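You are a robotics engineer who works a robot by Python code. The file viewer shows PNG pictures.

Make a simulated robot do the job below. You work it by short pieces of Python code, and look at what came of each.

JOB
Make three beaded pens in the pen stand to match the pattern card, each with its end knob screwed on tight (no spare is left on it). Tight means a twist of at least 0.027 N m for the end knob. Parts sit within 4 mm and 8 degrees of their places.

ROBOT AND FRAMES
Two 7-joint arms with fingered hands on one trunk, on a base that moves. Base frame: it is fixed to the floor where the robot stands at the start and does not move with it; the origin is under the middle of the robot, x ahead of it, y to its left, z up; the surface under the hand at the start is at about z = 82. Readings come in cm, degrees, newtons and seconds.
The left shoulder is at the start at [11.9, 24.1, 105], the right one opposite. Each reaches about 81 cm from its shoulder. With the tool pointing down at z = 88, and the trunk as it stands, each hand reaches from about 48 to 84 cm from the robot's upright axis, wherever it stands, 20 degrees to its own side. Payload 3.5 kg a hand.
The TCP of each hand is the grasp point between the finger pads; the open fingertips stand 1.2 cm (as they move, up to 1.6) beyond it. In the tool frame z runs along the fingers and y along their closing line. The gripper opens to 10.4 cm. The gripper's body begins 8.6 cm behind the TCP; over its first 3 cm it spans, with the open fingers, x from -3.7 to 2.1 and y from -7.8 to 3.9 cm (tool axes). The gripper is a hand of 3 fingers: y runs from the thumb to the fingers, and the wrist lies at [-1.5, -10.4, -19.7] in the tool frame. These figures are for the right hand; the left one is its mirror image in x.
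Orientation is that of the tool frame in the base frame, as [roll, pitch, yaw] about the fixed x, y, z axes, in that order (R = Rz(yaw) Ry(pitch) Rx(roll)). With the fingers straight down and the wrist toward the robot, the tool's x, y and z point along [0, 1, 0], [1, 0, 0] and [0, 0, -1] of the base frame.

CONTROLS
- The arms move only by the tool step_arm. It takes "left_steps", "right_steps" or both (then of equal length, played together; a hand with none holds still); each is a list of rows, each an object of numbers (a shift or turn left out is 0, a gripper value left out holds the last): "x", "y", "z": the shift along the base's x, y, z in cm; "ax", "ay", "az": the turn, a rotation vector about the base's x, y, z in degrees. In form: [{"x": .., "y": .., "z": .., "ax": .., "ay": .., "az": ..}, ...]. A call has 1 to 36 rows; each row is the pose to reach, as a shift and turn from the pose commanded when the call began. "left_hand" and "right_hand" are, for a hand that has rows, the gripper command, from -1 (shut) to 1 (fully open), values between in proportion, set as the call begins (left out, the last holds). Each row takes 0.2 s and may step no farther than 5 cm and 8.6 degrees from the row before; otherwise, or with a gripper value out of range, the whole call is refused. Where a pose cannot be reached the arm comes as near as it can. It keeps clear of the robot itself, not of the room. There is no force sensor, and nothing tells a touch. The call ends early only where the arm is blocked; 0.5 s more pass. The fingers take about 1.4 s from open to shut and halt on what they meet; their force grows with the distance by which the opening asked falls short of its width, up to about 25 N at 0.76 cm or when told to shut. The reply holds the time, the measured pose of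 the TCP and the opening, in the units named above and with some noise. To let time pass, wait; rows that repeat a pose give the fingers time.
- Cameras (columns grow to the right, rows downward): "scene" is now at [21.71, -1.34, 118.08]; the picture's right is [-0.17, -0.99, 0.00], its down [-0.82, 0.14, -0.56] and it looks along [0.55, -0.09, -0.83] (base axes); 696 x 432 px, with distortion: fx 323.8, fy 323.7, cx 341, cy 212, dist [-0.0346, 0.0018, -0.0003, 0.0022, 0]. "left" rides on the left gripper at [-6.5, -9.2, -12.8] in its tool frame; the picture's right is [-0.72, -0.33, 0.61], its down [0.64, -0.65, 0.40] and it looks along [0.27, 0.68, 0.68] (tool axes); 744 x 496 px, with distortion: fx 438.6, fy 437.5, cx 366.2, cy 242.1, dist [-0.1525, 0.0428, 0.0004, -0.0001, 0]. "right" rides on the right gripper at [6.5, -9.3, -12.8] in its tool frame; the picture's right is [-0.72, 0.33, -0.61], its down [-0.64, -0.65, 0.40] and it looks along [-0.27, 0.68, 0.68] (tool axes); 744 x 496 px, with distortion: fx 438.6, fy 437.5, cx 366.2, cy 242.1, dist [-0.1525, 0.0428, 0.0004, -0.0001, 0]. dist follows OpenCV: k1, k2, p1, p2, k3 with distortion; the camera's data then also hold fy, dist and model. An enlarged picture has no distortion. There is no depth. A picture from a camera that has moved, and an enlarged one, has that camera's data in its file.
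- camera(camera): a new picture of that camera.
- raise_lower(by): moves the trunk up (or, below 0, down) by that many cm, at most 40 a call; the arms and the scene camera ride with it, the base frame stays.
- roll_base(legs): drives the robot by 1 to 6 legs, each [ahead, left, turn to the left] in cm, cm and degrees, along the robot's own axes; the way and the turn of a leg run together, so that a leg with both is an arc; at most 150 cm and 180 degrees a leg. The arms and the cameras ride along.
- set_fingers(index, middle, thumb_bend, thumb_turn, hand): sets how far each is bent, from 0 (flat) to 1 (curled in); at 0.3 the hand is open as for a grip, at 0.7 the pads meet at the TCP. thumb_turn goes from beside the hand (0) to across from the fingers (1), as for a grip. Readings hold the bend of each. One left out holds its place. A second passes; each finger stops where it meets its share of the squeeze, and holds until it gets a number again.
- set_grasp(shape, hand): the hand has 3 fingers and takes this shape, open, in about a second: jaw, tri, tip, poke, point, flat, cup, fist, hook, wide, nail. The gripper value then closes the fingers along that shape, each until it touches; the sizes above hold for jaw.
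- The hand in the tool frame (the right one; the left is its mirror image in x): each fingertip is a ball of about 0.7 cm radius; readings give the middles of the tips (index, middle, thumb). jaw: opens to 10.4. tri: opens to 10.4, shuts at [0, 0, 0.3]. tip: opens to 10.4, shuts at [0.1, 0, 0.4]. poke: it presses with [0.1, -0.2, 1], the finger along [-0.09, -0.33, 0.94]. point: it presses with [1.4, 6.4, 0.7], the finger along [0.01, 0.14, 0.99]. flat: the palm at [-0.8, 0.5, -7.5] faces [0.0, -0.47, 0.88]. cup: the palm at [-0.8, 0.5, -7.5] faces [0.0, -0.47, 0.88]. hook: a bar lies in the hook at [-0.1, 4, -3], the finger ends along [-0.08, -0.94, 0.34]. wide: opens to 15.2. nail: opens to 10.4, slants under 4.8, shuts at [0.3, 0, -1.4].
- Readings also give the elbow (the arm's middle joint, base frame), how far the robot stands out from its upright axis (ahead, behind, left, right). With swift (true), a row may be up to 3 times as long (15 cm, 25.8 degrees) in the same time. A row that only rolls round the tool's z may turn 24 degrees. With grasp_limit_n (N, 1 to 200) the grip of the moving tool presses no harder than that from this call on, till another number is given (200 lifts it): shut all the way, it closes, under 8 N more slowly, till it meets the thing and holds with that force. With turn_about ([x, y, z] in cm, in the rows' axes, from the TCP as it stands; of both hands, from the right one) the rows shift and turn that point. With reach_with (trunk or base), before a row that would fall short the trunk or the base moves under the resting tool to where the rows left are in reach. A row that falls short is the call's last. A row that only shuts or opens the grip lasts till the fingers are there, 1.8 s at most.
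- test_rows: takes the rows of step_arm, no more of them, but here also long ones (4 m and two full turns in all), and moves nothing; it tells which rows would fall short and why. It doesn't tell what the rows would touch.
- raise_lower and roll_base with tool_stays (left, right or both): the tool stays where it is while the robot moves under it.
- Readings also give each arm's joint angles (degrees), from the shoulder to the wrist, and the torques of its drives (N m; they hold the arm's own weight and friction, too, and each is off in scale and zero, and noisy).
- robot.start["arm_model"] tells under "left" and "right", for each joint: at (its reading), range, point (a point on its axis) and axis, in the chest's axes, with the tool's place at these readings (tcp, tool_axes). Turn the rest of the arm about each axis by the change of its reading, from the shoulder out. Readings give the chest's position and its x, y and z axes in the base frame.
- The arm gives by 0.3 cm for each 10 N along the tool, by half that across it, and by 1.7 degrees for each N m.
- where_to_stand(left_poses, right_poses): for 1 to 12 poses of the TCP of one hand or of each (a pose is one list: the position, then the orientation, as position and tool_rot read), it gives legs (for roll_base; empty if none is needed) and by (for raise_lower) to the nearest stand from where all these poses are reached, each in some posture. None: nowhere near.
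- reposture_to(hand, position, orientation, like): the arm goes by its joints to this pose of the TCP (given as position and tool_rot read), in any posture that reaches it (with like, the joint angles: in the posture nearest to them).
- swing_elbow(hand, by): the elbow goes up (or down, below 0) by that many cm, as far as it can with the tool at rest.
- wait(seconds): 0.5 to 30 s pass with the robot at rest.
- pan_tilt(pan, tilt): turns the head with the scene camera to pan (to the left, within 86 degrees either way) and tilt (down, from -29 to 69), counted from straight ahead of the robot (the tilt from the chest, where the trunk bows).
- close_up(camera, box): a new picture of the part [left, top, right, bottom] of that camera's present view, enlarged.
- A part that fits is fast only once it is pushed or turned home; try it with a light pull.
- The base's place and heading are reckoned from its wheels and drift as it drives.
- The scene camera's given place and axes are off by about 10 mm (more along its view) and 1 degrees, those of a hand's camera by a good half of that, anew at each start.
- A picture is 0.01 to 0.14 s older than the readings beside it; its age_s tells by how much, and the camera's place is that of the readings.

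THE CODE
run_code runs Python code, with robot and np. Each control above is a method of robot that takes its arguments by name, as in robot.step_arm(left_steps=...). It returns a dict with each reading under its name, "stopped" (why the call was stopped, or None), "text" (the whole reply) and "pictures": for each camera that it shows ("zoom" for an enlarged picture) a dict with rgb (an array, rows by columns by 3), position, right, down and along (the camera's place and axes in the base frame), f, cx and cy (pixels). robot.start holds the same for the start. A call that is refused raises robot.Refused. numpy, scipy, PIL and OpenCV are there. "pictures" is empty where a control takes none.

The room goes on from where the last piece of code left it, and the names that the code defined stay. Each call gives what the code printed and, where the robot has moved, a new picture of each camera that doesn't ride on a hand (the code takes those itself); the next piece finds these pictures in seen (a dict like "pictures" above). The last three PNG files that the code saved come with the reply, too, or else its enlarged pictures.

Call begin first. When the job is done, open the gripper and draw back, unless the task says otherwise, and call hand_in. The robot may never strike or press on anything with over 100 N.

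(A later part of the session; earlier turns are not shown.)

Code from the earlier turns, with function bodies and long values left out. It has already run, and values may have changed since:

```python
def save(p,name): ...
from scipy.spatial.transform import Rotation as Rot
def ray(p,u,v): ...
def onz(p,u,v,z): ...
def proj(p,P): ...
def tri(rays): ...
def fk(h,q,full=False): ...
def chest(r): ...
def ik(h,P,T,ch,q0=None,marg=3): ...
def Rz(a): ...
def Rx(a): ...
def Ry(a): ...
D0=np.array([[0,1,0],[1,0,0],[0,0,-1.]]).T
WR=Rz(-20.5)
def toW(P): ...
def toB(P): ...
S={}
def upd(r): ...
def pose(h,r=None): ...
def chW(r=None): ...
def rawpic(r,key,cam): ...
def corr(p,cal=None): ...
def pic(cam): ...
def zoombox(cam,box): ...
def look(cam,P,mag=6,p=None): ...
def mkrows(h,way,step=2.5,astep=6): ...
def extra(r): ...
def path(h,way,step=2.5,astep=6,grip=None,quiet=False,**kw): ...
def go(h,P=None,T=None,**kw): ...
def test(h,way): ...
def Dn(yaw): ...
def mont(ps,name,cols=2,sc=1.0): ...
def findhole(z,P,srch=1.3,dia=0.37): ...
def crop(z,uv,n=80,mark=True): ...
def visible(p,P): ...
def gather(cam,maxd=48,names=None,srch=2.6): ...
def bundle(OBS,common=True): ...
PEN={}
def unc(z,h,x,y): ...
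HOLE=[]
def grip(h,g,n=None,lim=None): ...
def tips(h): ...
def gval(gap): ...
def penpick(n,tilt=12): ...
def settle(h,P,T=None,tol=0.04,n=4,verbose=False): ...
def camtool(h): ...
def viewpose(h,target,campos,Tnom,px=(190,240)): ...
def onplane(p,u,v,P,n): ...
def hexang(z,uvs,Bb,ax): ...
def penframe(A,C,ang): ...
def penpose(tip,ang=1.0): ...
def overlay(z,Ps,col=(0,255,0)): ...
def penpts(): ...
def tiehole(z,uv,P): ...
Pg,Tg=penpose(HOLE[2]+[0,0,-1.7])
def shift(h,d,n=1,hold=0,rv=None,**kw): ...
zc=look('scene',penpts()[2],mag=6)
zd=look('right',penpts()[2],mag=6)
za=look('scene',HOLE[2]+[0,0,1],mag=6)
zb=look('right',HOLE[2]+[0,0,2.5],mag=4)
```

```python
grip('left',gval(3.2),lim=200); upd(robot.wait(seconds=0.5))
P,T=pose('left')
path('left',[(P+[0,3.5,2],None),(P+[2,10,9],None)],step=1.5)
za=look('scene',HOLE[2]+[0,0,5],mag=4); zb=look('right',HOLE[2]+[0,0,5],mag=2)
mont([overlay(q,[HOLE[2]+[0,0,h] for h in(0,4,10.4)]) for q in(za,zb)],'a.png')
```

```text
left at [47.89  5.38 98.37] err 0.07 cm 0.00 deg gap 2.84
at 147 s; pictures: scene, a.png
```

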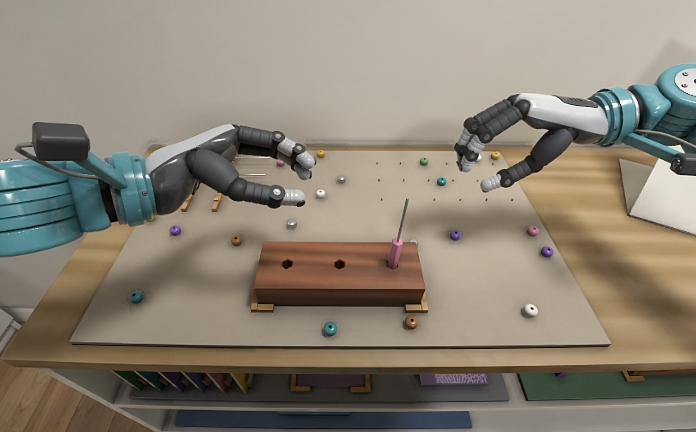

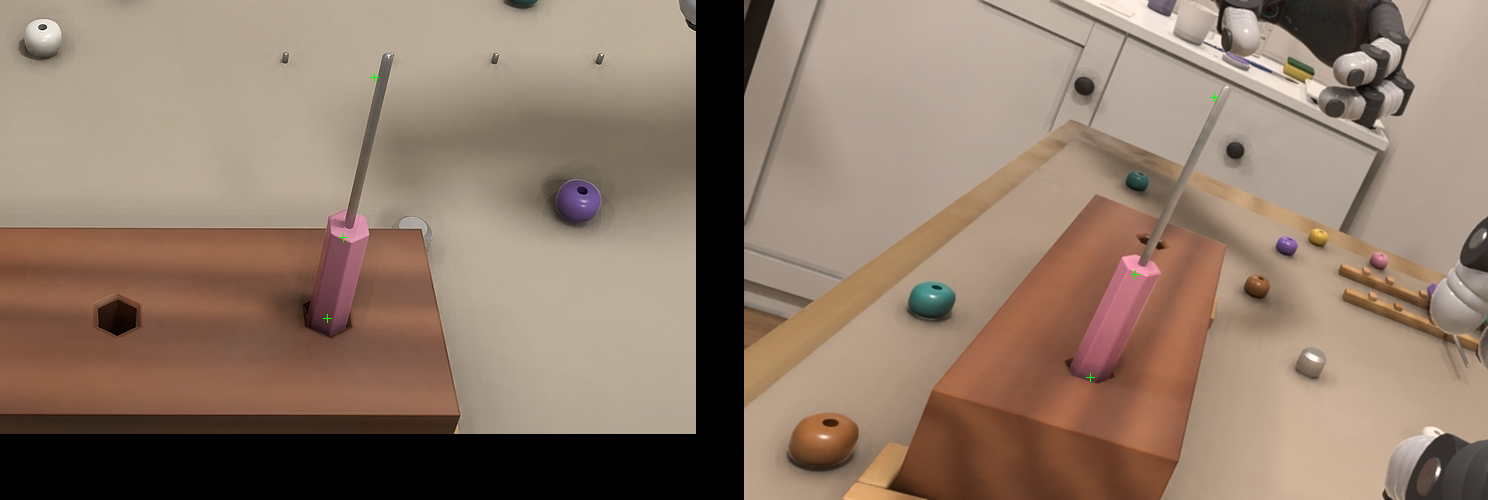

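```python
go('left',[55,16,100],Dn(-30),step=2.5,astep=7)
upd(robot.wait(seconds=1))
P0=pose('left')[0]; cmd=np.zeros(3); c0=chW()[0]
def rep(tag): print(tag,'cmd',cmd*10,'err mm',np.round((pose('left')[0]-P0-cmd)*10,1),'chest',np.round((chW()[0]-c0)*10,1),S['left_joint angles'],S['clock'])
rep('start')
for d,n,hd in [([0,0,0],1,0),([0,0,0],1,0),([.05,0,0],1,0),([.05,0,0],1,0),([.05,0,0],1,0),([.05,0,0],1,0),([-.05,0,0],1,0),([-.05,0,0],1,0),([-.05,0,0],1,0),([-.05,0,0],1,0),([0,.05,0],1,0),([0,.05,0],1,0),([0,.05,0],1,0),([0,-.05,0],1,0),([0,-.05,0],1,0),([0,-.05,0],1,0),([0,0,-.3],2,0),([0,0,-.3],2,0),([0,0,-.3],2,0),([0,0,-.3],2,0),([0,0,1.2],3,0),([0,0,-.3],2,0),([0,0,-.3],2,0),([0,0,-.3],2,0),([0,0,-.3],2,0)]:
    shift('left',d,n,hd); cmd+=d; rep('')
upd(robot.wait(seconds=2)); rep('wait')
```

```text
left at [54.88 15.83 99.97] err 0.21 cm 0.37 deg gap 2.84  
start cmd [0. 0. 0.] err mm [0. 0. 0.] chest [0. 0. 0.] [109.5, 47.3, -67.4, 110.6, 80.8, -82.1, 33.7] 152.1
 cmd [0. 0. 0.] err mm [-0.   0.1  0. ] chest [0. 0. 0.] [109.5, 47.3, -67.4, 110.6, 80.8, -82.1, 33.7] 152.4
 cmd [0. 0. 0.] err mm [0. 0. 0.] chest [0. 0. 0.] [109.5, 47.3, -67.4, 110.6, 80.8, -82.1, 33.7] 152.7
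 cmd [0.5 0.  0. ] err mm [-0.2 -0.3  1.1] chest [0. 0. 0.] [109.5, 47.2, -67.4, 110.4, 80.8, -82.0, 33.5] 153.1
 cmd [1. 0. 0.] err mm [1.3 1.2 0.1] chest [0. 0. 0.] [109.5, 47.1, -67.4, 110.1, 80.8, -82.0, 33.3] 153.7
 cmd [1.5 0.  0. ] err mm [0.9 1.1 0. ] chest [0. 0. 0.] [109.5, 47.0, -67.4, 110.1, 80.7, -82.0, 33.3] 154.0
 cmd [2. 0. 0.] err mm [1.  0.8 0.7] chest [0. 0. 0.] [109.5, 47.0, -67.4, 109.9, 80.7, -82.0, 33.2] 154.4
 cmd [1.5 0.  0. ] err mm [ 1.3  1.3 -0.2] chest [0. 0. 0.] [109.4, 47.1, -67.4, 109.9, 80.8, -81.9, 33.1] 155.0
 cmd [1. 0. 0.] err mm [0.4 0.3 1.2] chest [ 0.  -0.1  0. ] [109.6, 47.0, -67.3, 110.1, 80.8, -82.1, 33.3] 155.7
 cmd [0.5 0.  0. ] err mm [0.7 0.5 2.1] chest [0. 0. 0.] [109.5, 47.1, -67.3, 110.1, 80.8, -82.0, 33.2] 156.1
 cmd [0. 0. 0.] err mm [-0.3 -0.1  0.4] chest [0. 0. 0.] [109.5, 47.1, -67.3, 110.4, 80.7, -82.1, 33.5] 156.6
 cmd [0.  0.5 0. ] err mm [0.3 0.9 0.3] chest [0. 0. 0.] [109.5, 47.2, -67.2, 110.4, 80.8, -82.1, 33.4] 157.0
 cmd [0. 1. 0.] err mm [0.9 1.7 0.6] chest [0. 0. 0.] [109.4, 47.4, -67.2, 110.4, 80.9, -82.1, 33.3] 157.5
 cmd [0.  1.5 0. ] err mm [0.9 1.2 0.6] chest [0. 0. 0.] [109.4, 47.4, -67.2, 110.4, 80.9, -82.1, 33.3] 157.8
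 cmd [0. 1. 0.] err mm [0.9 1.7 0.6] chest [0. 0. 0.] [109.4, 47.4, -67.2, 110.4, 80.9, -82.1, 33.3] 158.1
 cmd [0.  0.5 0. ] err mm [ 0.4  0.7 -0.4] chest [0. 0. 0.] [109.4, 47.2, -67.2, 110.4, 80.8, -82.1, 33.4] 158.5
 cmd [0. 0. 0.] err mm [ 0.4  1.2 -0.3] chest [0. 0. 0.] [109.4, 47.2, -67.2, 110.4, 80.8, -82.1, 33.4] 158.8
 cmd [ 0.  0. -3.] err mm [ 0.4  1.4 -0.1] chest [0. 0. 0.] [109.1, 47.3, -67.3, 110.7, 80.5, -81.8, 33.5] 159.6
 cmd [ 0.  0. -6.] err mm [-0.4  1.7 -0.1] chest [0. 0. 0.] [108.7, 47.6, -67.4, 111.2, 80.2, -81.6, 33.8] 160.5
 cmd [ 0.  0. -9.] err mm [-0.1  1.2 -0.3] chest [0. 0. 0.] [108.3, 47.7, -67.5, 111.4, 79.8, -81.3, 33.8] 161.2
 cmd [  0.   0. -12.] err mm [0.9 0.2 0.3] chest [0. 0. 0.] [108.0, 47.8, -67.6, 111.6, 79.5, -81.0, 33.9] 161.9
 cmd [0. 0. 0.] err mm [-0.8  2.2 -0.5] chest [0. 0. 0.] [109.1, 47.2, -66.9, 110.6, 80.6, -82.3, 33.5] 162.8
 cmd [ 0.  0. -3.] err mm [ 1.   0.3 -0.7] chest [0. 0. 0.] [108.8, 47.3, -67.1, 110.8, 80.3, -81.9, 33.5] 163.5
 cmd [ 0.  0. -6.] err mm [ 0.5  2.2 -0. ] chest [0.1 0.  0. ] [108.5, 47.4, -67.1, 111.0, 80.0, -81.8, 33.6] 164.1
 cmd [ 0.  0. -9.] err mm [-1.   2.   0.8] chest [-0.2  0.  -0.8] [109.7, 47.9, -69.0, 111.3, 80.5, -80.6, 34.0] 164.8
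 cmd [  0.   0. -12.] err mm [-0.6  1.8 -0.7] chest [-0.3  0.1 -0.8] [109.3, 48.2, -69.0, 111.6, 80.2, -80.2, 34.0] 165.5
wait cmd [  0.   0. -12.] err mm [-0.6  1.6 -0.6] chest [-0.2  0.  -0.8] [109.3, 48.2, -69.0, 111.6, 80.2, -80.3, 34.0] 167.5
at 168 s; pictures: scene
```

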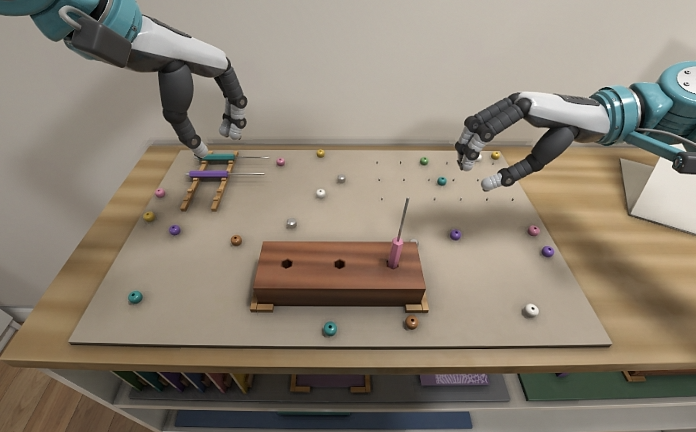

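```python
CMD={h:list(pose(h)) for h in('left','right')}
def sync(h,g=0.25):
    Pm,Tm=pose(h); P,T=CMD[h]; rv=Rot.from_matrix(Tm@T.T).as_rotvec()
    if np.linalg.norm(Pm-P)>0.6 or np.degrees(np.linalg.norm(rv))>2: g=1
    CMD[h]=[P+g*(Pm-P),Rot.from_rotvec(rv*g).as_matrix()@T]
def mkrows(h,way,step=2.5,astep=6):
    sync(h,0); P0,T0=CMD[h]; rows=[]; Pp,Tp=P0,T0
    for P,T in way:
        P=np.array(Pp if P is None else P,float); T=Tp if T is None else T
        rv=Rot.from_matrix(T@Tp.T).as_rotvec()
        n=max(1,int(np.ceil(max(np.linalg.norm(P-Pp)/step,np.degrees(np.linalg.norm(rv))/astep)-1e-6)))
        for i in range(1,n+1):
            Pi=Pp+(P-Pp)*i/n; Ti=Rot.from_rotvec(rv*i/n).as_matrix()@Tp
            d=WR@(Pi-P0); a=WR@Rot.from_matrix(Ti@T0.T).as_rotvec(degrees=True)
            rows.append(dict(x=float(d[0]),y=float(d[1]),z=float(d[2]),ax=float(a[0]),ay=float(a[1]),az=float(a[2])))
        Pp,Tp=P,T
    return rows,Pp,Tp
class Halt(Exception): pass
def path(h,way,step=2.5,astep=6,grip=None,quiet=True,g=0.25,**kw):
    rows,P,T=mkrows(h,way,step,astep)
    assert len(rows)<=36,len(rows)
    a={h+'_steps':rows}
    if grip is not None: a[h+'_hand']=float(grip)
    r=upd(robot.step_arm(**a,**kw)); CMD[h]=[P,T]
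    Pm,Tm=pose(h); e=np.linalg.norm(Pm-P); ea=np.degrees(Rot.from_matrix(Tm@T.T).magnitude())
    sync(h,g)
    bad=r['stopped'] or e>0.6 or ea>2
    if bad or not quiet or extra(r):
        print(h,'at',Pm,'err %.2f cm %.2f deg'%(e,ea),'gap',S[h+'_finger_gap'],r['stopped'] or '',extra(r) or '')
    if bad: raise Halt()
    return r
def shift(h,d,n=1,**kw):
    P0=pose(h)[0]; d=np.array(d,float)
    path(h,[(CMD[h][0]+d,None)],step=max(np.linalg.norm(d)/n,1e-3),g=0,**kw)
    return pose(h)[0]-P0
def settle(h,P,tol=(0.05,0.05,0.07),n=10,gain=0.55,verbose=False):
    P=np.array(P,float)
    for i in range(n):
        e=P-pose(h)[0]
        if verbose: print('  ',i,np.round(e*10,1))
        if np.all(abs(e)<=tol): return i
        shift(h,e*gain)
    print('settle left over',np.round((P-pose(h)[0])*10,1)); return n
def pickpen(n):
    Pp,Tp=penpick(n,10); Pp=Pp+[0,0,-0.08]
    grip('left',gval(3.0))
    go('left',Pp+[0,0,7],Tp,step=3,astep=7); go('left',Pp+[0,0,1.5],Tp,step=1.2); settle('left',Pp+[0,0,1.5],tol=(.1,.1,.2))
    z=look('left',PEN[n][1],mag=3); im=overlay(z,PEN[n])
    go('left',Pp,Tp,step=0.5); settle('left',Pp,tol=(.08,.1,.07))
    z=look('left',PEN[n][1],mag=2.5)
    mont([im,overlay(z,PEN[n])],'a.png'); print(pose('left')[0]-Pp)
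pickpen('teal')
```

```text
[-0.06 -0.08  0.06]
at 173 s; pictures: scene, a.png
```

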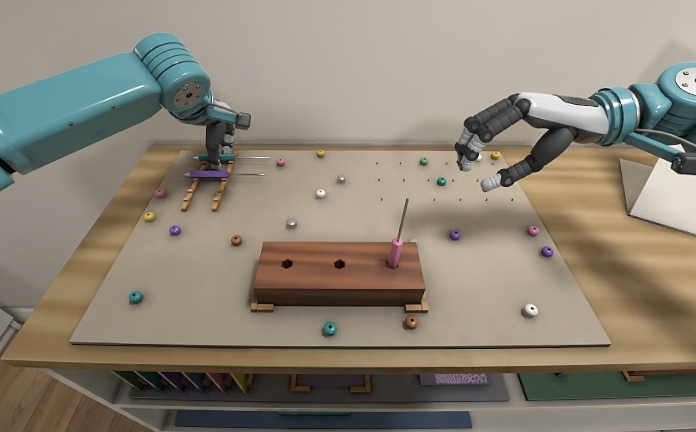

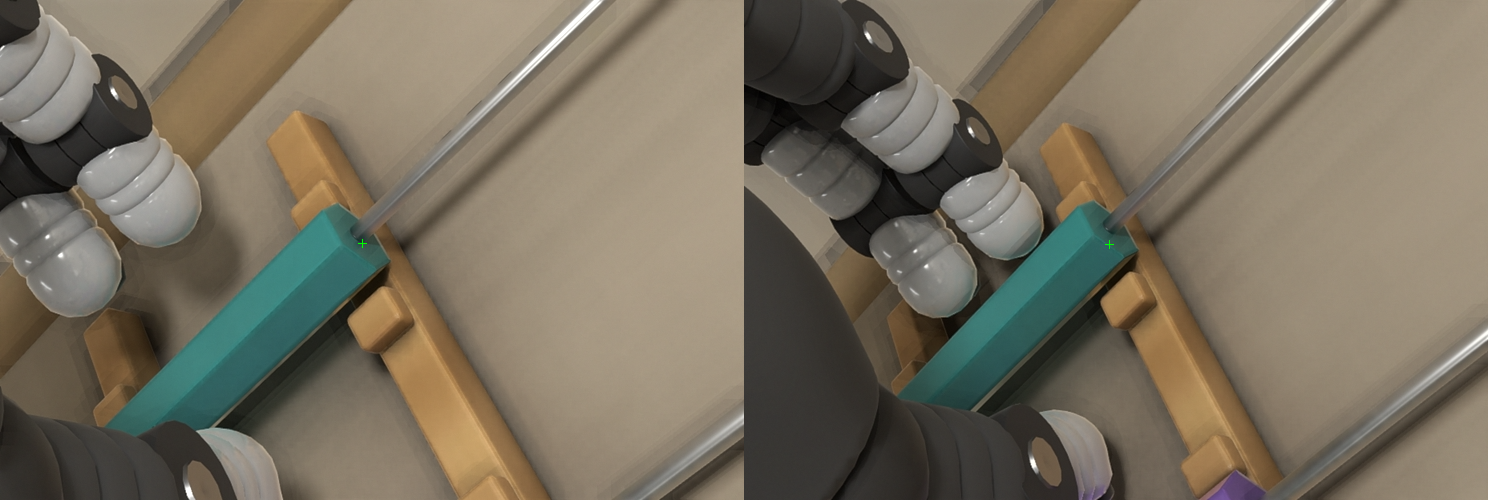

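```python
z=look('left',PEN['teal'][1],mag=2.5); b=onz(z,1107-744,228,84.36); t=onz(z,1330-744,0,84.33); print(b,t,PEN['teal'][1])
Pp,Tp=penpick('teal',10); Pp=Pp+[0,0,-0.08]; Pp[0]=b[0]-0.05
settle('left',Pp,tol=(.08,.12,.08))
grip('left',-1,lim=7); upd(robot.wait(seconds=0.5)); print(S['left_finger_gap'],S['left_fingertips'],pose('left')[0])
shift('left',[0,0,3],5); print(S['left_finger_gap'],S['left_fingertips'])
save(look('left',pose('left')[0],mag=2.5),'a.png')
```

```text
[71.22 21.02 84.36] [71.35 16.19 84.33] [70.92 21.08 84.43]
0.43 [[-0.88, 0.99, 0.56], [0.78, 1.15, 0.43], [-0.01, -1.08, 0.3]] [71.2  23.7  84.72]
0.43 [[-0.88, 0.99, 0.56], [0.78, 1.15, 0.43], [-0.01, -1.08, 0.3]]
at 177 s; pictures: scene, a.png
```

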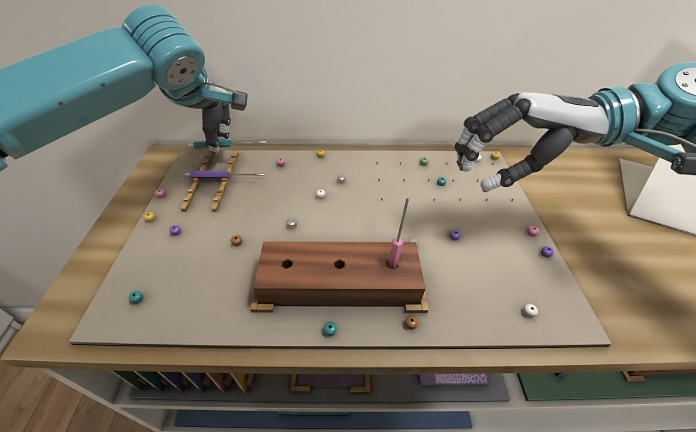

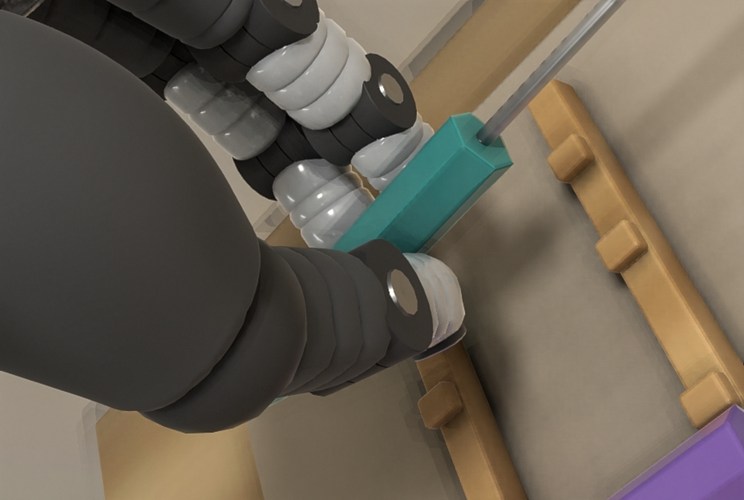

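```python
Pv,Tv=viewpose('right',HOLE[1]+[0,0,6],np.array([54,-26,101.]),Rx(25)@Dn(85)); print(Pv,Pv+Tv@[-1.5,-10.4,-19.7]); print(test('right',[(Pv,Tv)]))
go('right',Pv,Tv); print(toW(S['right_elbow']))
P,T=pose('left')
go('left',[60,22,101],step=2.5)
Tplace=Rz(1)@Rx(-80)@D0
go('left',HOLE[1]+[2,9,13],Tplace,step=2.5,astep=6)
go('left',HOLE[1]+[0,0.8,8],Tplace,step=2)
print(S['left_joint angles'],toW(S['left_elbow']),S['left_finger_gap'],S['left_fingertips'])
P,T=pose('left')
za=look('scene',P+[0,0,2.5],mag=3); zb=look('right',P+[0,0,2],mag=1.6); zc=look('left',P+[0,-0.5,2.8],mag=5)
save(za,'a.png');save(zb,'b.png');save(zc,'c.png')
```

```text
[56.35 -9.   96.06] [ 63.57 -28.9  103.15]
every row is in reach
right fingertips at the last pose, as now bent (base frame): [[49.9, -17.6, 97.4], [51.4, -17.8, 97.0], [49.7, -20.7, 94.5]]
[ 37.3  -37.41  98.28]
[47.9, 50.1, -49.1, 140.1, 23.0, -33.6, 119.9] [24.08 45.81 89.12] 0.47 [[-0.87, 0.92, 0.43], [0.85, 1.1, 0.4], [0.08, -1.06, 0.25]]
at 186 s; pictures: scene, a.png, b.png, c.png
```

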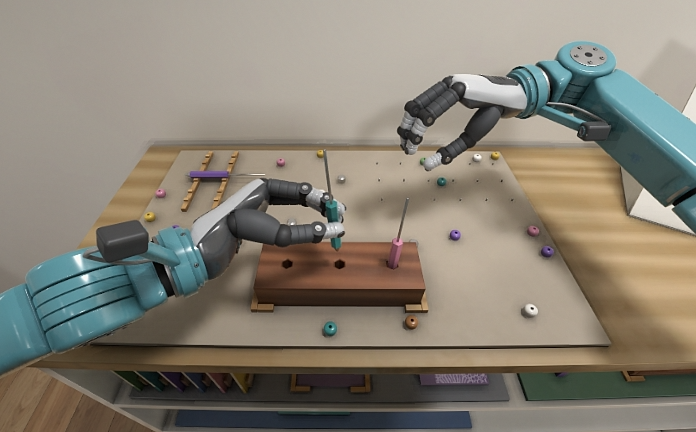

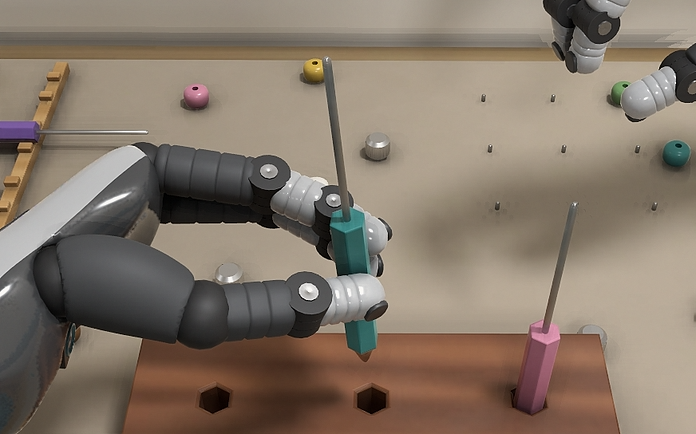

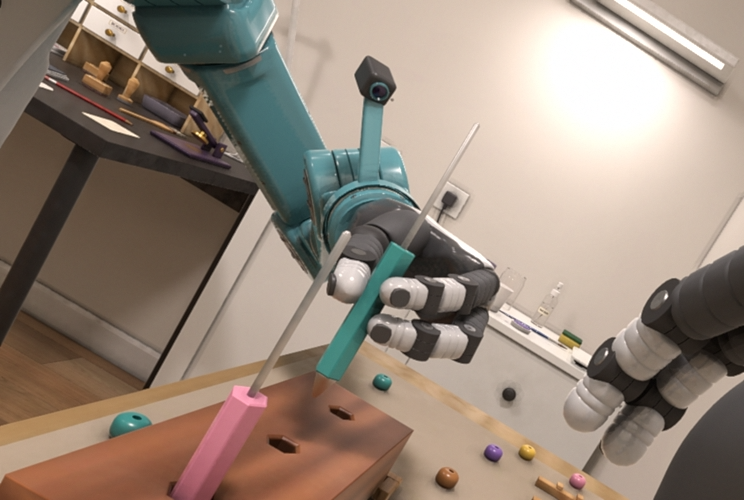

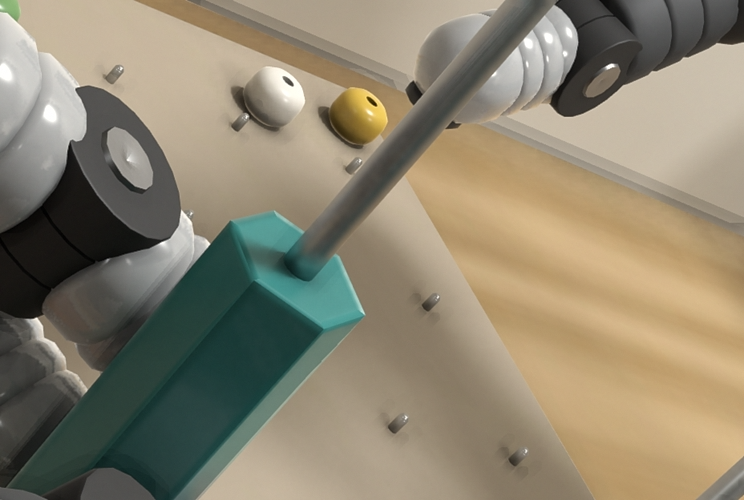

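```python
q,d=tiehole(zb,(284,444),HOLE[1]+[0,0,0.07]); print(d)
A,e=tri([ray(za,328,59),ray(q,477,125)]); print(A,np.array(e))
Bb,e=tri([ray(za,347,218),ray(q,403,249),ray(zc,298,270)]); print(Bb,np.array(e))
C,e=tri([ray(za,366,362),ray(q,314,397)]); print(C,np.array(e))
ax=(A-C)/np.linalg.norm(A-C); print(ax,np.linalg.norm(A-C))
a1=hexang(zc,[(275,211),(338,255),(365,315),(325,329),(255,280),(230,221)],Bb,ax); print(a1)
PF=penframe(A,C,a1[0])
for ang in(1,61,-59):
    Pg,Tg=penpose(HOLE[1]+[0,0,0.6],ang); print(ang,Pg,Tg[:,2],'wrist',Pg+Tg@[1.5,-10.4,-19.7]); print(test('left',[(Pg,Tg),(Pg-[0,0,3.5],Tg)]).split('\n')[0])
```

```text
[-1.66 -3.78]
[ 45.51   2.2  103.7 ] [0.09 0.09]
[45.58  1.74 97.27] [0.09 0.07 0.04]
[45.62  1.17 89.47] [0. 0.]
[-0.01  0.07  1.  ] 14.265261796318956
(np.float64(-4.110090457766583), np.float64(0.9978264274083211))
1 [45.63  1.12 92.9 ] [ 0.1  -0.96 -0.25] wrist [33.33 19.42 96.38]
every row is in reach
61 [45.46  1.06 92.9 ] [ 0.88 -0.4  -0.25] wrist [23.46 -0.44 96.38]
left hand would fall short: row 1, 2, 3, 4, 5 (row 1: joint 4 at its end (1 is at the shoulder); short by 0.2 cm and 9.0 degrees; the last pose is in reach with the trunk moved by 10.0 cm; with reach_with the robot looks for a place from which the rows are in reach)
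-59 [45.76  1.01 92.9 ] [-0.79 -0.57 -0.25] wrist [55.46 20.81 96.38]
every row is in reach
at 186 s; pictures: scene
```

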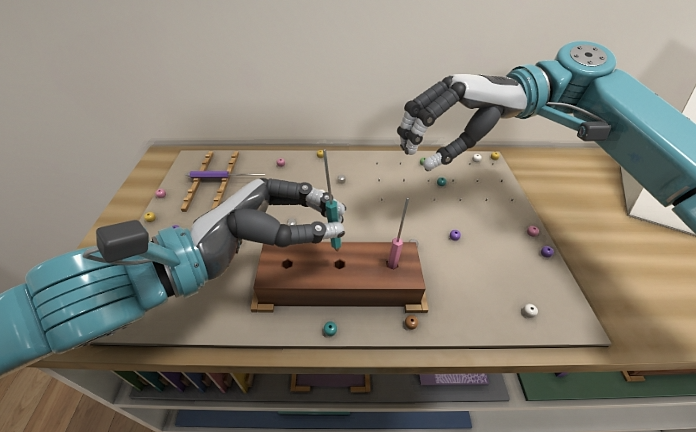

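```python
r=upd(robot.swing_elbow(hand='left',by=6)); sync('left',1); print(toW(S['left_elbow']),S['left_joint angles'])
Pg,Tg=penpose(HOLE[1]+[0,0,0.9]); go('left',Pg,Tg,step=0.7,astep=2)
Pg,Tg=penpose(HOLE[1]+[0,0,-0.3]); go('left',Pg,Tg,step=0.4); settle('left',Pg,tol=(.07,.07,.15))
print(penpts()[0]-HOLE[1])
def penviews(i):
    global za,zb,zc,zd
    za=look('scene',HOLE[i]+[0,0,1],mag=6); zb=look('right',HOLE[i]+[0,0,1],mag=6)
    zc=look('scene',penpts()[2],mag=6); zd=look('right',penpts()[2],mag=6)
    h=penpts()[2][2]-HOLE[i][2]
    mont([overlay(q,[HOLE[i]+[0,0,k] for k in(0.05,h-13,h-6.5,h)]) for q in(za,zb,zc,zd)],'a.png')
penviews(1)
```

```text
[26.42 47.73 94.34] [65.5, 56.5, -69.1, 140.1, 5.7, -30.2, 144.3]
[-0.1  -0.02 -0.23]
at 189 s; pictures: scene, a.png
```

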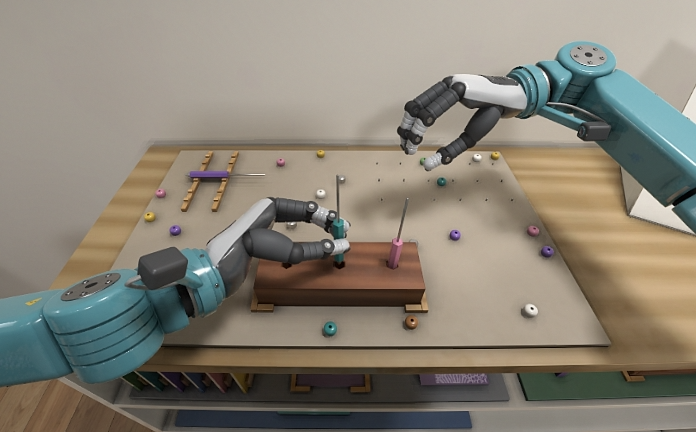

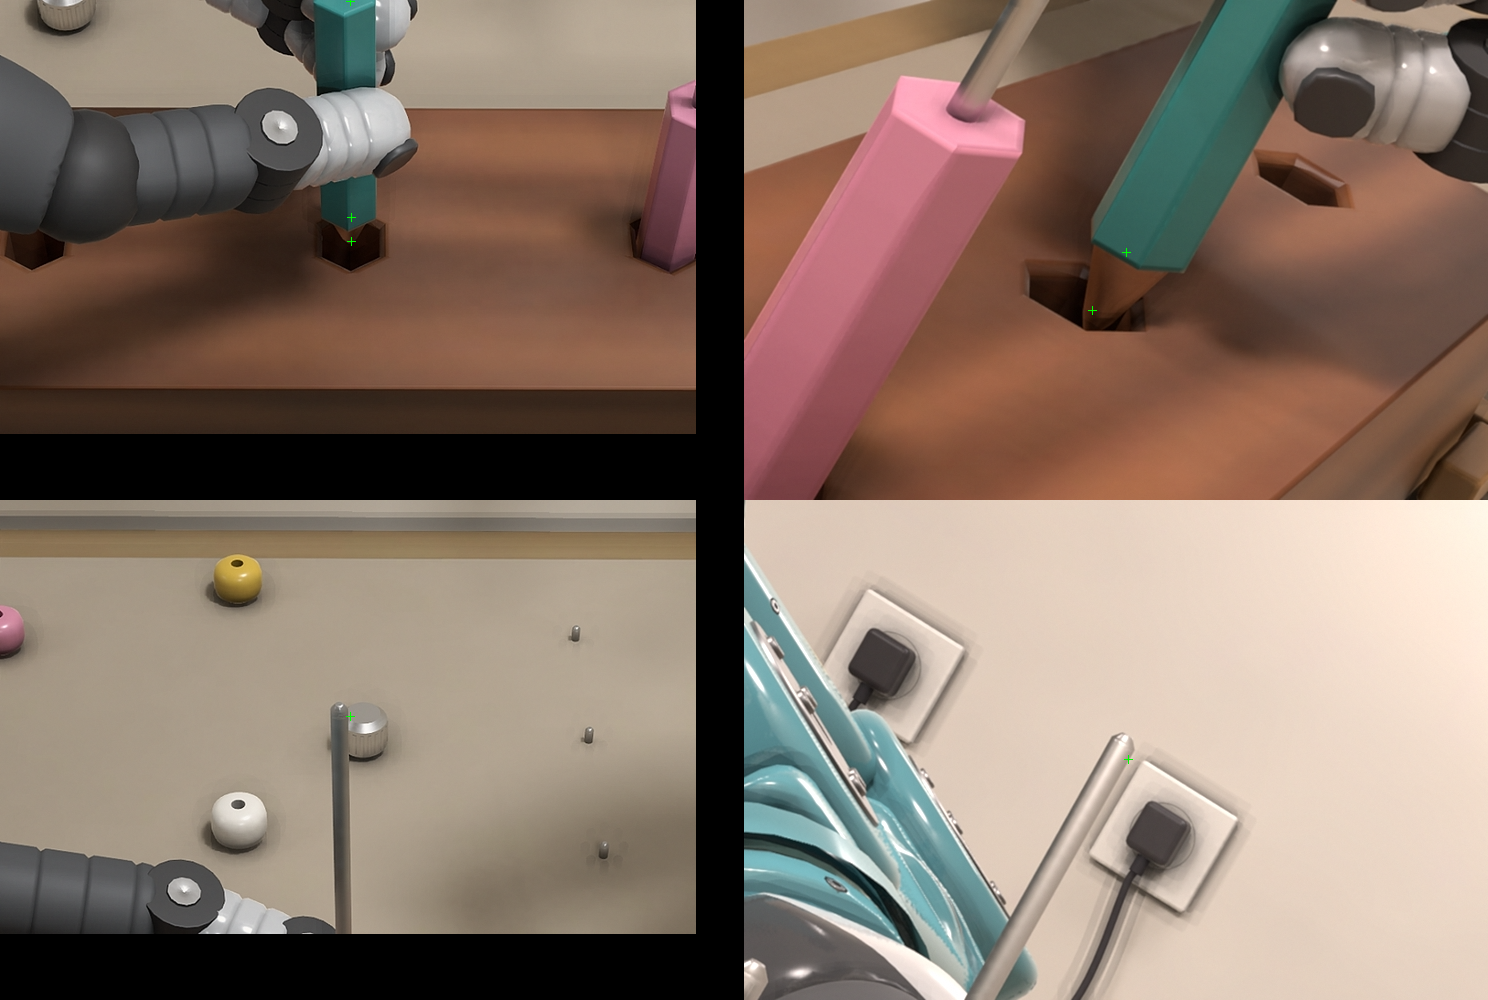

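```python
def shiftpic(z,d):
    q=dict(z); q['cx']=z['cx']+d[0]; q['cy']=z['cy']+d[1]; return q
q,d=tiehole(zb,(1085-744,296.5),HOLE[1]+[0,0,0.09]); print(d)
R1,e=tri([ray(za,348,214),ray(q,1139-744,245.5)]); print(R1-HOLE[1],np.array(e))
A,e=tri([ray(zc,340,206),ray(shiftpic(zd,d),1123-744,236)]); print(A-HOLE[1],np.array(e))
ax=(A-R1)/np.linalg.norm(A-R1); C=R1-1.15*ax
PF=penframe(A,C,1.0)
Pg,Tg=penpose(HOLE[1]+[0,0,-0.6]); go('left',Pg,Tg,step=0.3,astep=1); settle('left',Pg,tol=(.06,.06,.15))
print(penpts()[0]-HOLE[1],S['left_fingertips'])
penviews(1)
```

```text
[ -8.33 -10.79]
[0.16 0.09 0.88] [0.07 0.07]
[-0.04  0.14 14.05] [0.05 0.05]
[ 0.02 -0.03 -0.52] [[-0.83, 0.91, 0.42], [0.85, 1.1, 0.4], [0.19, -1.09, 0.31]]
at 190 s; pictures: scene, a.png
```

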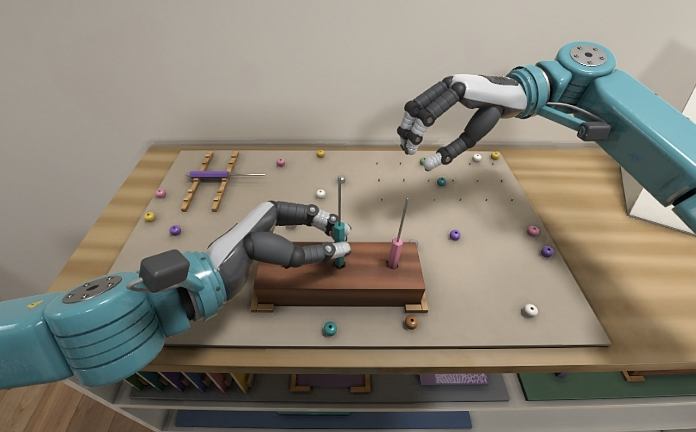

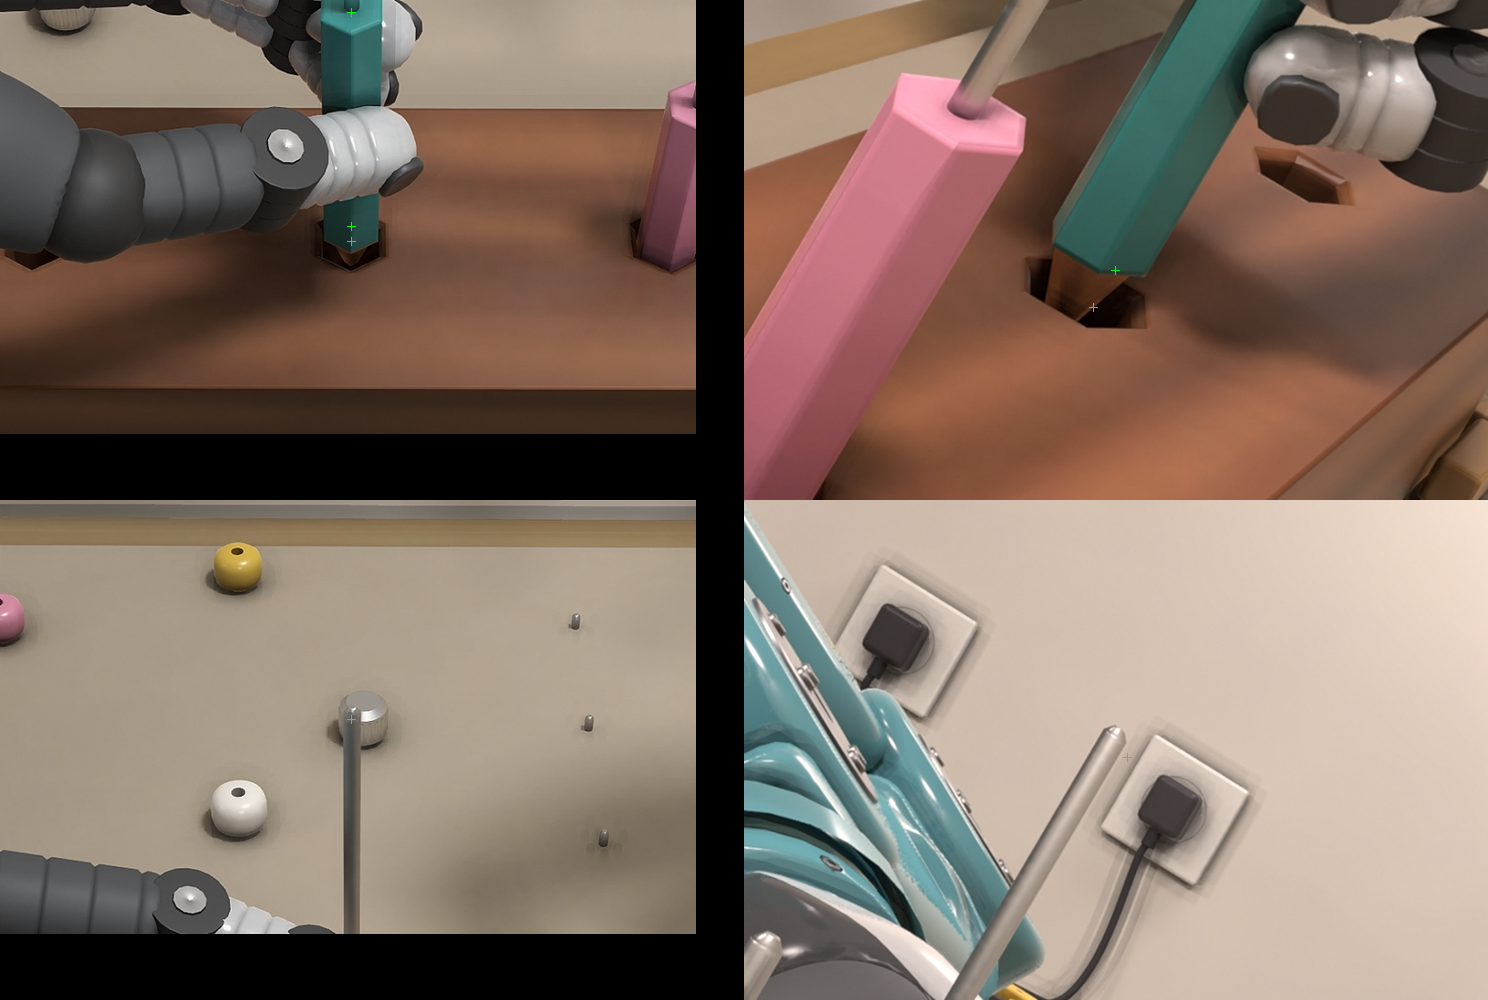

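```python
print(shift('left',[0.08,0,-1.0],5)); print(penpts()[0]-HOLE[1],S['left_fingertips'])
penviews(1)
```

```text
[-0.07  0.1  -1.04]
[-0.05  0.07 -1.56] [[-0.83, 0.91, 0.42], [0.85, 1.1, 0.4], [0.19, -1.09, 0.31]]
at 192 s; pictures: scene, a.png
```

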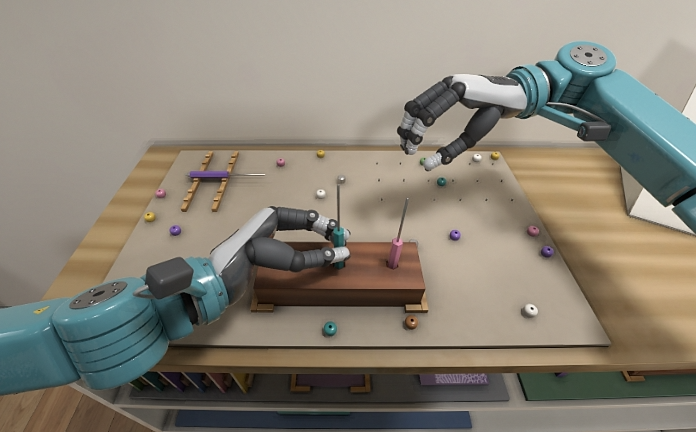

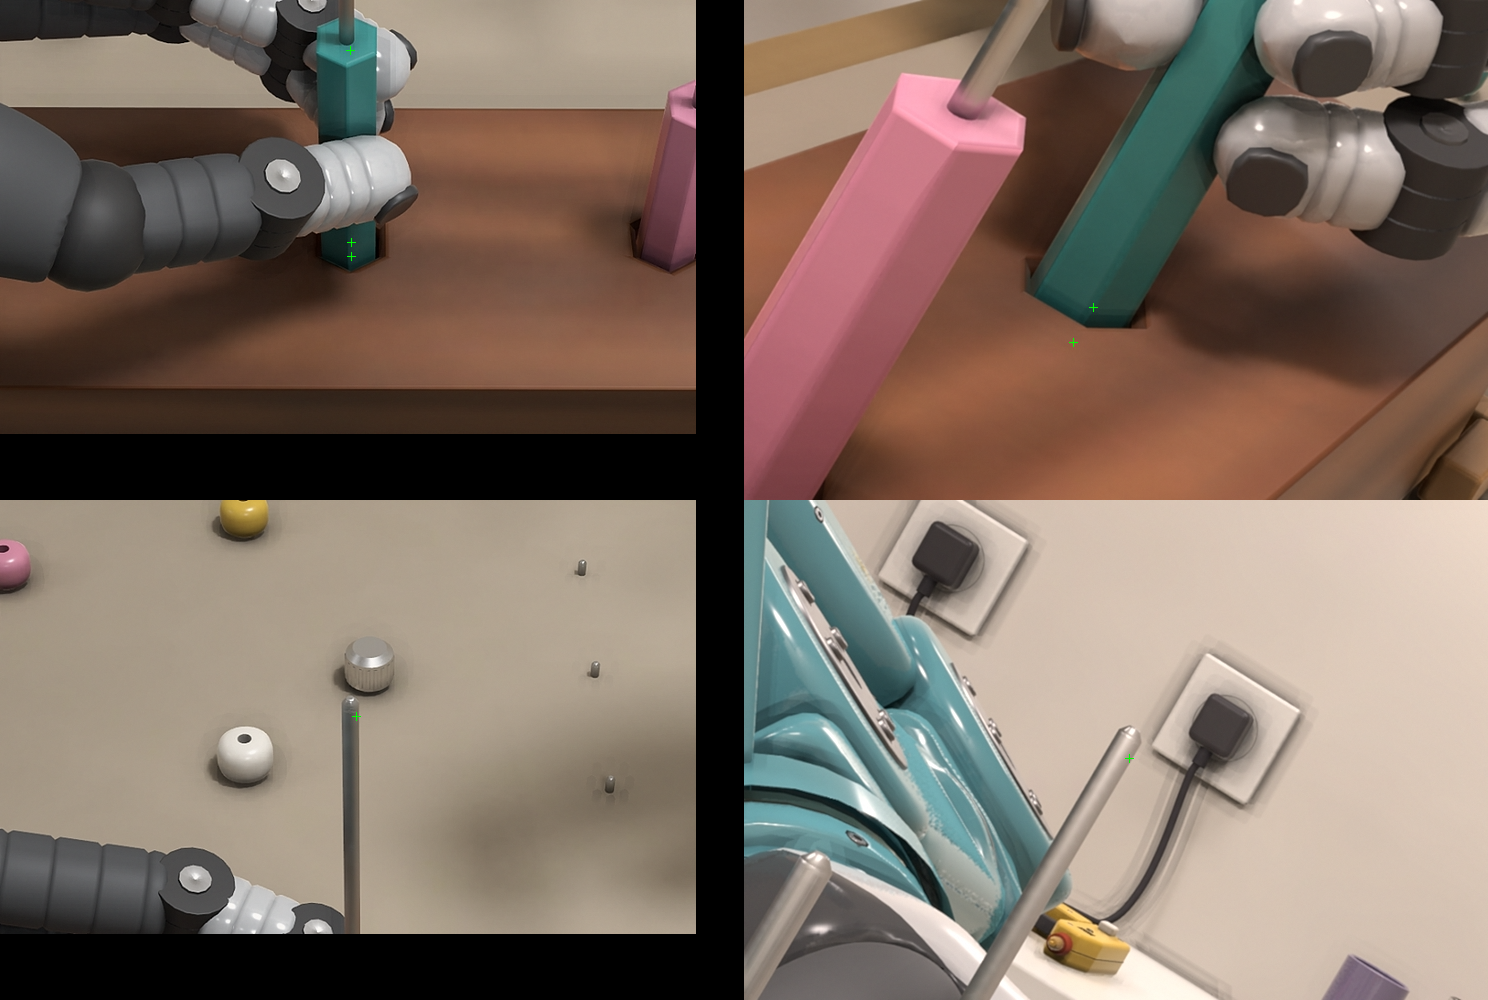

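```python
print(shift('left',[0.02,-0.03,-1.3],6)); print(penpts()[0]-HOLE[1],S['left_fingertips'])
z0=overlay(look('scene',HOLE[1]+[0,0,5],mag=4),penpts())
grip('left',gval(3.2),lim=200); upd(robot.wait(seconds=0.5))
P,T=pose('left')
path('left',[(P+[0,4,2],None),(P+[2,10,10],None)],step=1.5)
z1=look('scene',HOLE[1]+[0,0,5],mag=4); mont([z0,z1],'b.png')
go('left',[58,21,100],Rx(-20)@D0,step=3,astep=7)
pickpen('purple')
```

```text
[ 0.2   0.   -1.29]
[ 0.16  0.07 -2.85] [[-0.83, 0.91, 0.42], [0.85, 1.1, 0.4], [0.04, -0.99, 0.37]]
[-0.03  0.01 -0.01]
at 206 s; pictures: scene, b.png, a.png
```

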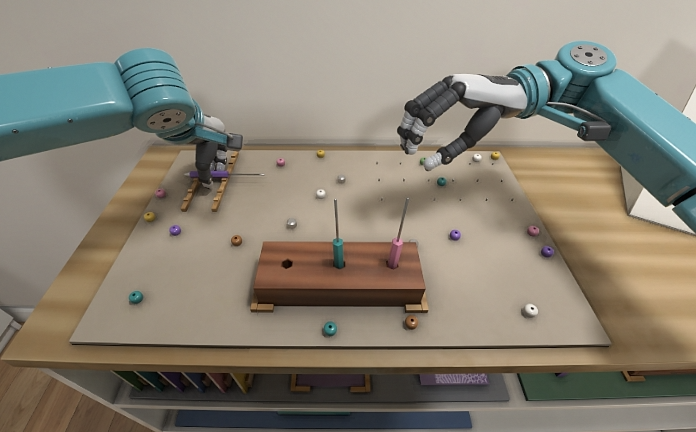

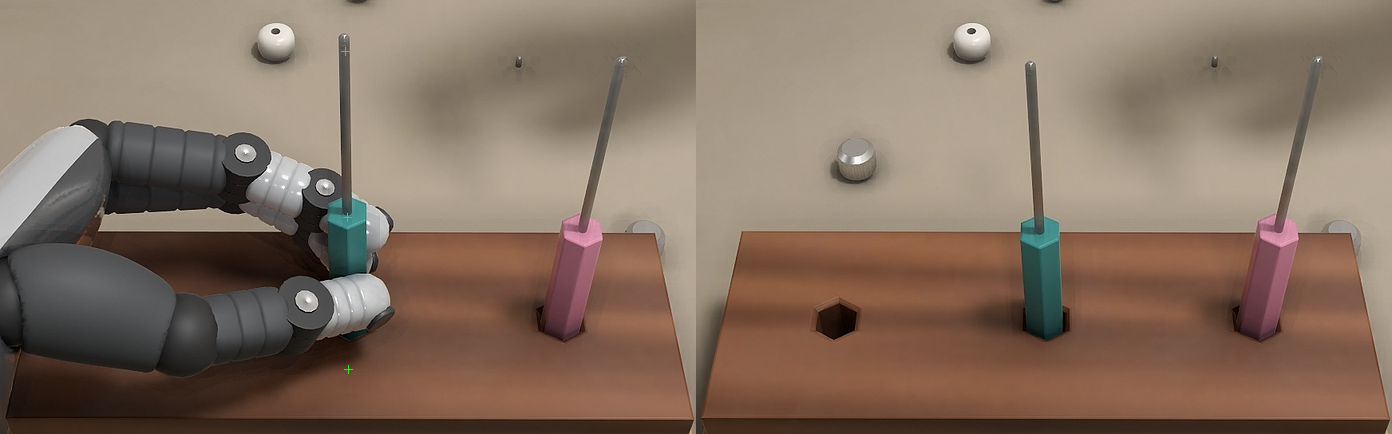

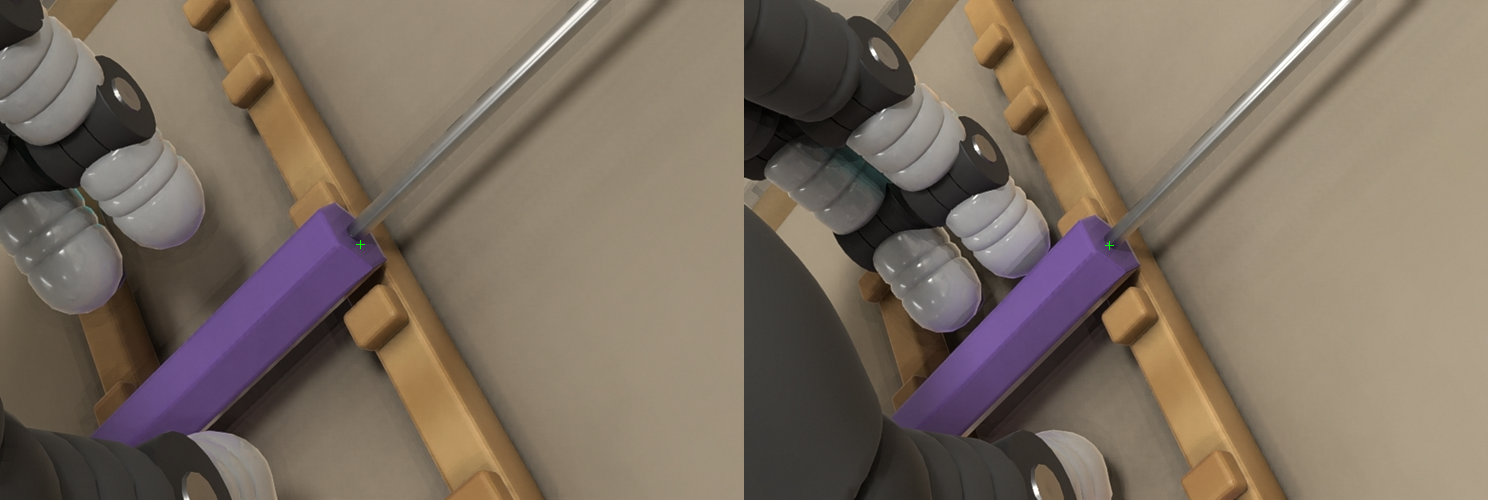

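```python
shift('left',[0.03,0,0.04])
grip('left',-1,lim=7); upd(robot.wait(seconds=0.5)); print(S['left_finger_gap'],S['left_fingertips'],pose('left')[0])
shift('left',[0,0,3],5); print(S['left_finger_gap'],S['left_fingertips'])
Pv,Tv=viewpose('right',HOLE[0]+[0,0,6],np.array([56,-20,101.]),Rx(25)@Dn(90)); print(Pv,Pv+Tv@[-1.5,-10.4,-19.7]); print(test('right',[(Pv,Tv)]))
go('left',[60,24,101],step=2.5)
Tplace=Rz(-3)@Rx(-80)@D0
go('left',HOLE[0]+[4,9,13],Tplace,step=2.5,astep=6)
go('left',HOLE[0]+[0,0.8,8],Tplace,step=2)
print(S['left_joint angles'],toW(S['left_elbow']),S['left_finger_gap'],S['left_fingertips'])
```

```text
0.69 [[-0.94, 1.12, 0.52], [0.85, 1.23, 0.34], [0.02, -1.08, 0.32]] [65.95 23.64 84.7 ]
0.67 [[-0.87, 1.0, 0.44], [0.94, 1.04, 0.41], [0.06, -1.2, 0.27]]
[57.22 -2.75 96.53] [ 65.68 -22.23 103.42]
every row is in reach
right fingertips at the last pose, as now bent (base frame): [[52.7, -12.1, 97.8], [54.3, -12.1, 97.5], [52.9, -15.1, 94.9]]
[100.7, 72.6, -106.6, 137.2, 138.3, 12.2, 20.9] [ 23.    52.22 104.06] 0.54 [[-0.87, 1.0, 0.44], [0.84, 0.98, 0.38], [0.06, -1.2, 0.27]]
at 217 s; pictures: scene
```

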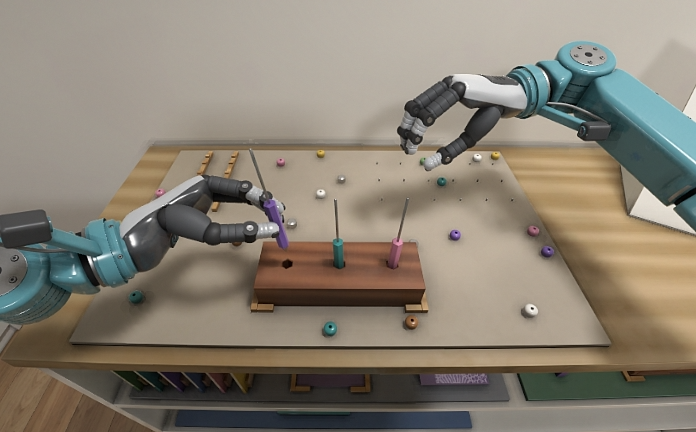

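```python
go('right',Pv,Tv); upd(robot.wait(seconds=0.5)); print(toW(S['right_elbow']))
P,T=pose('left')
za=look('scene',P+[0,0,2.5],mag=3); zb=look('right',P+[0,0,1],mag=1.8); zc=look('left',P+[0,-0.5,2.8],mag=5)
save(za,'a.png');save(zb,'b.png');save(zc,'c.png')
```

```text
[ 40.11 -31.99  99.21]
at 218 s; pictures: scene, a.png, b.png, c.png
```

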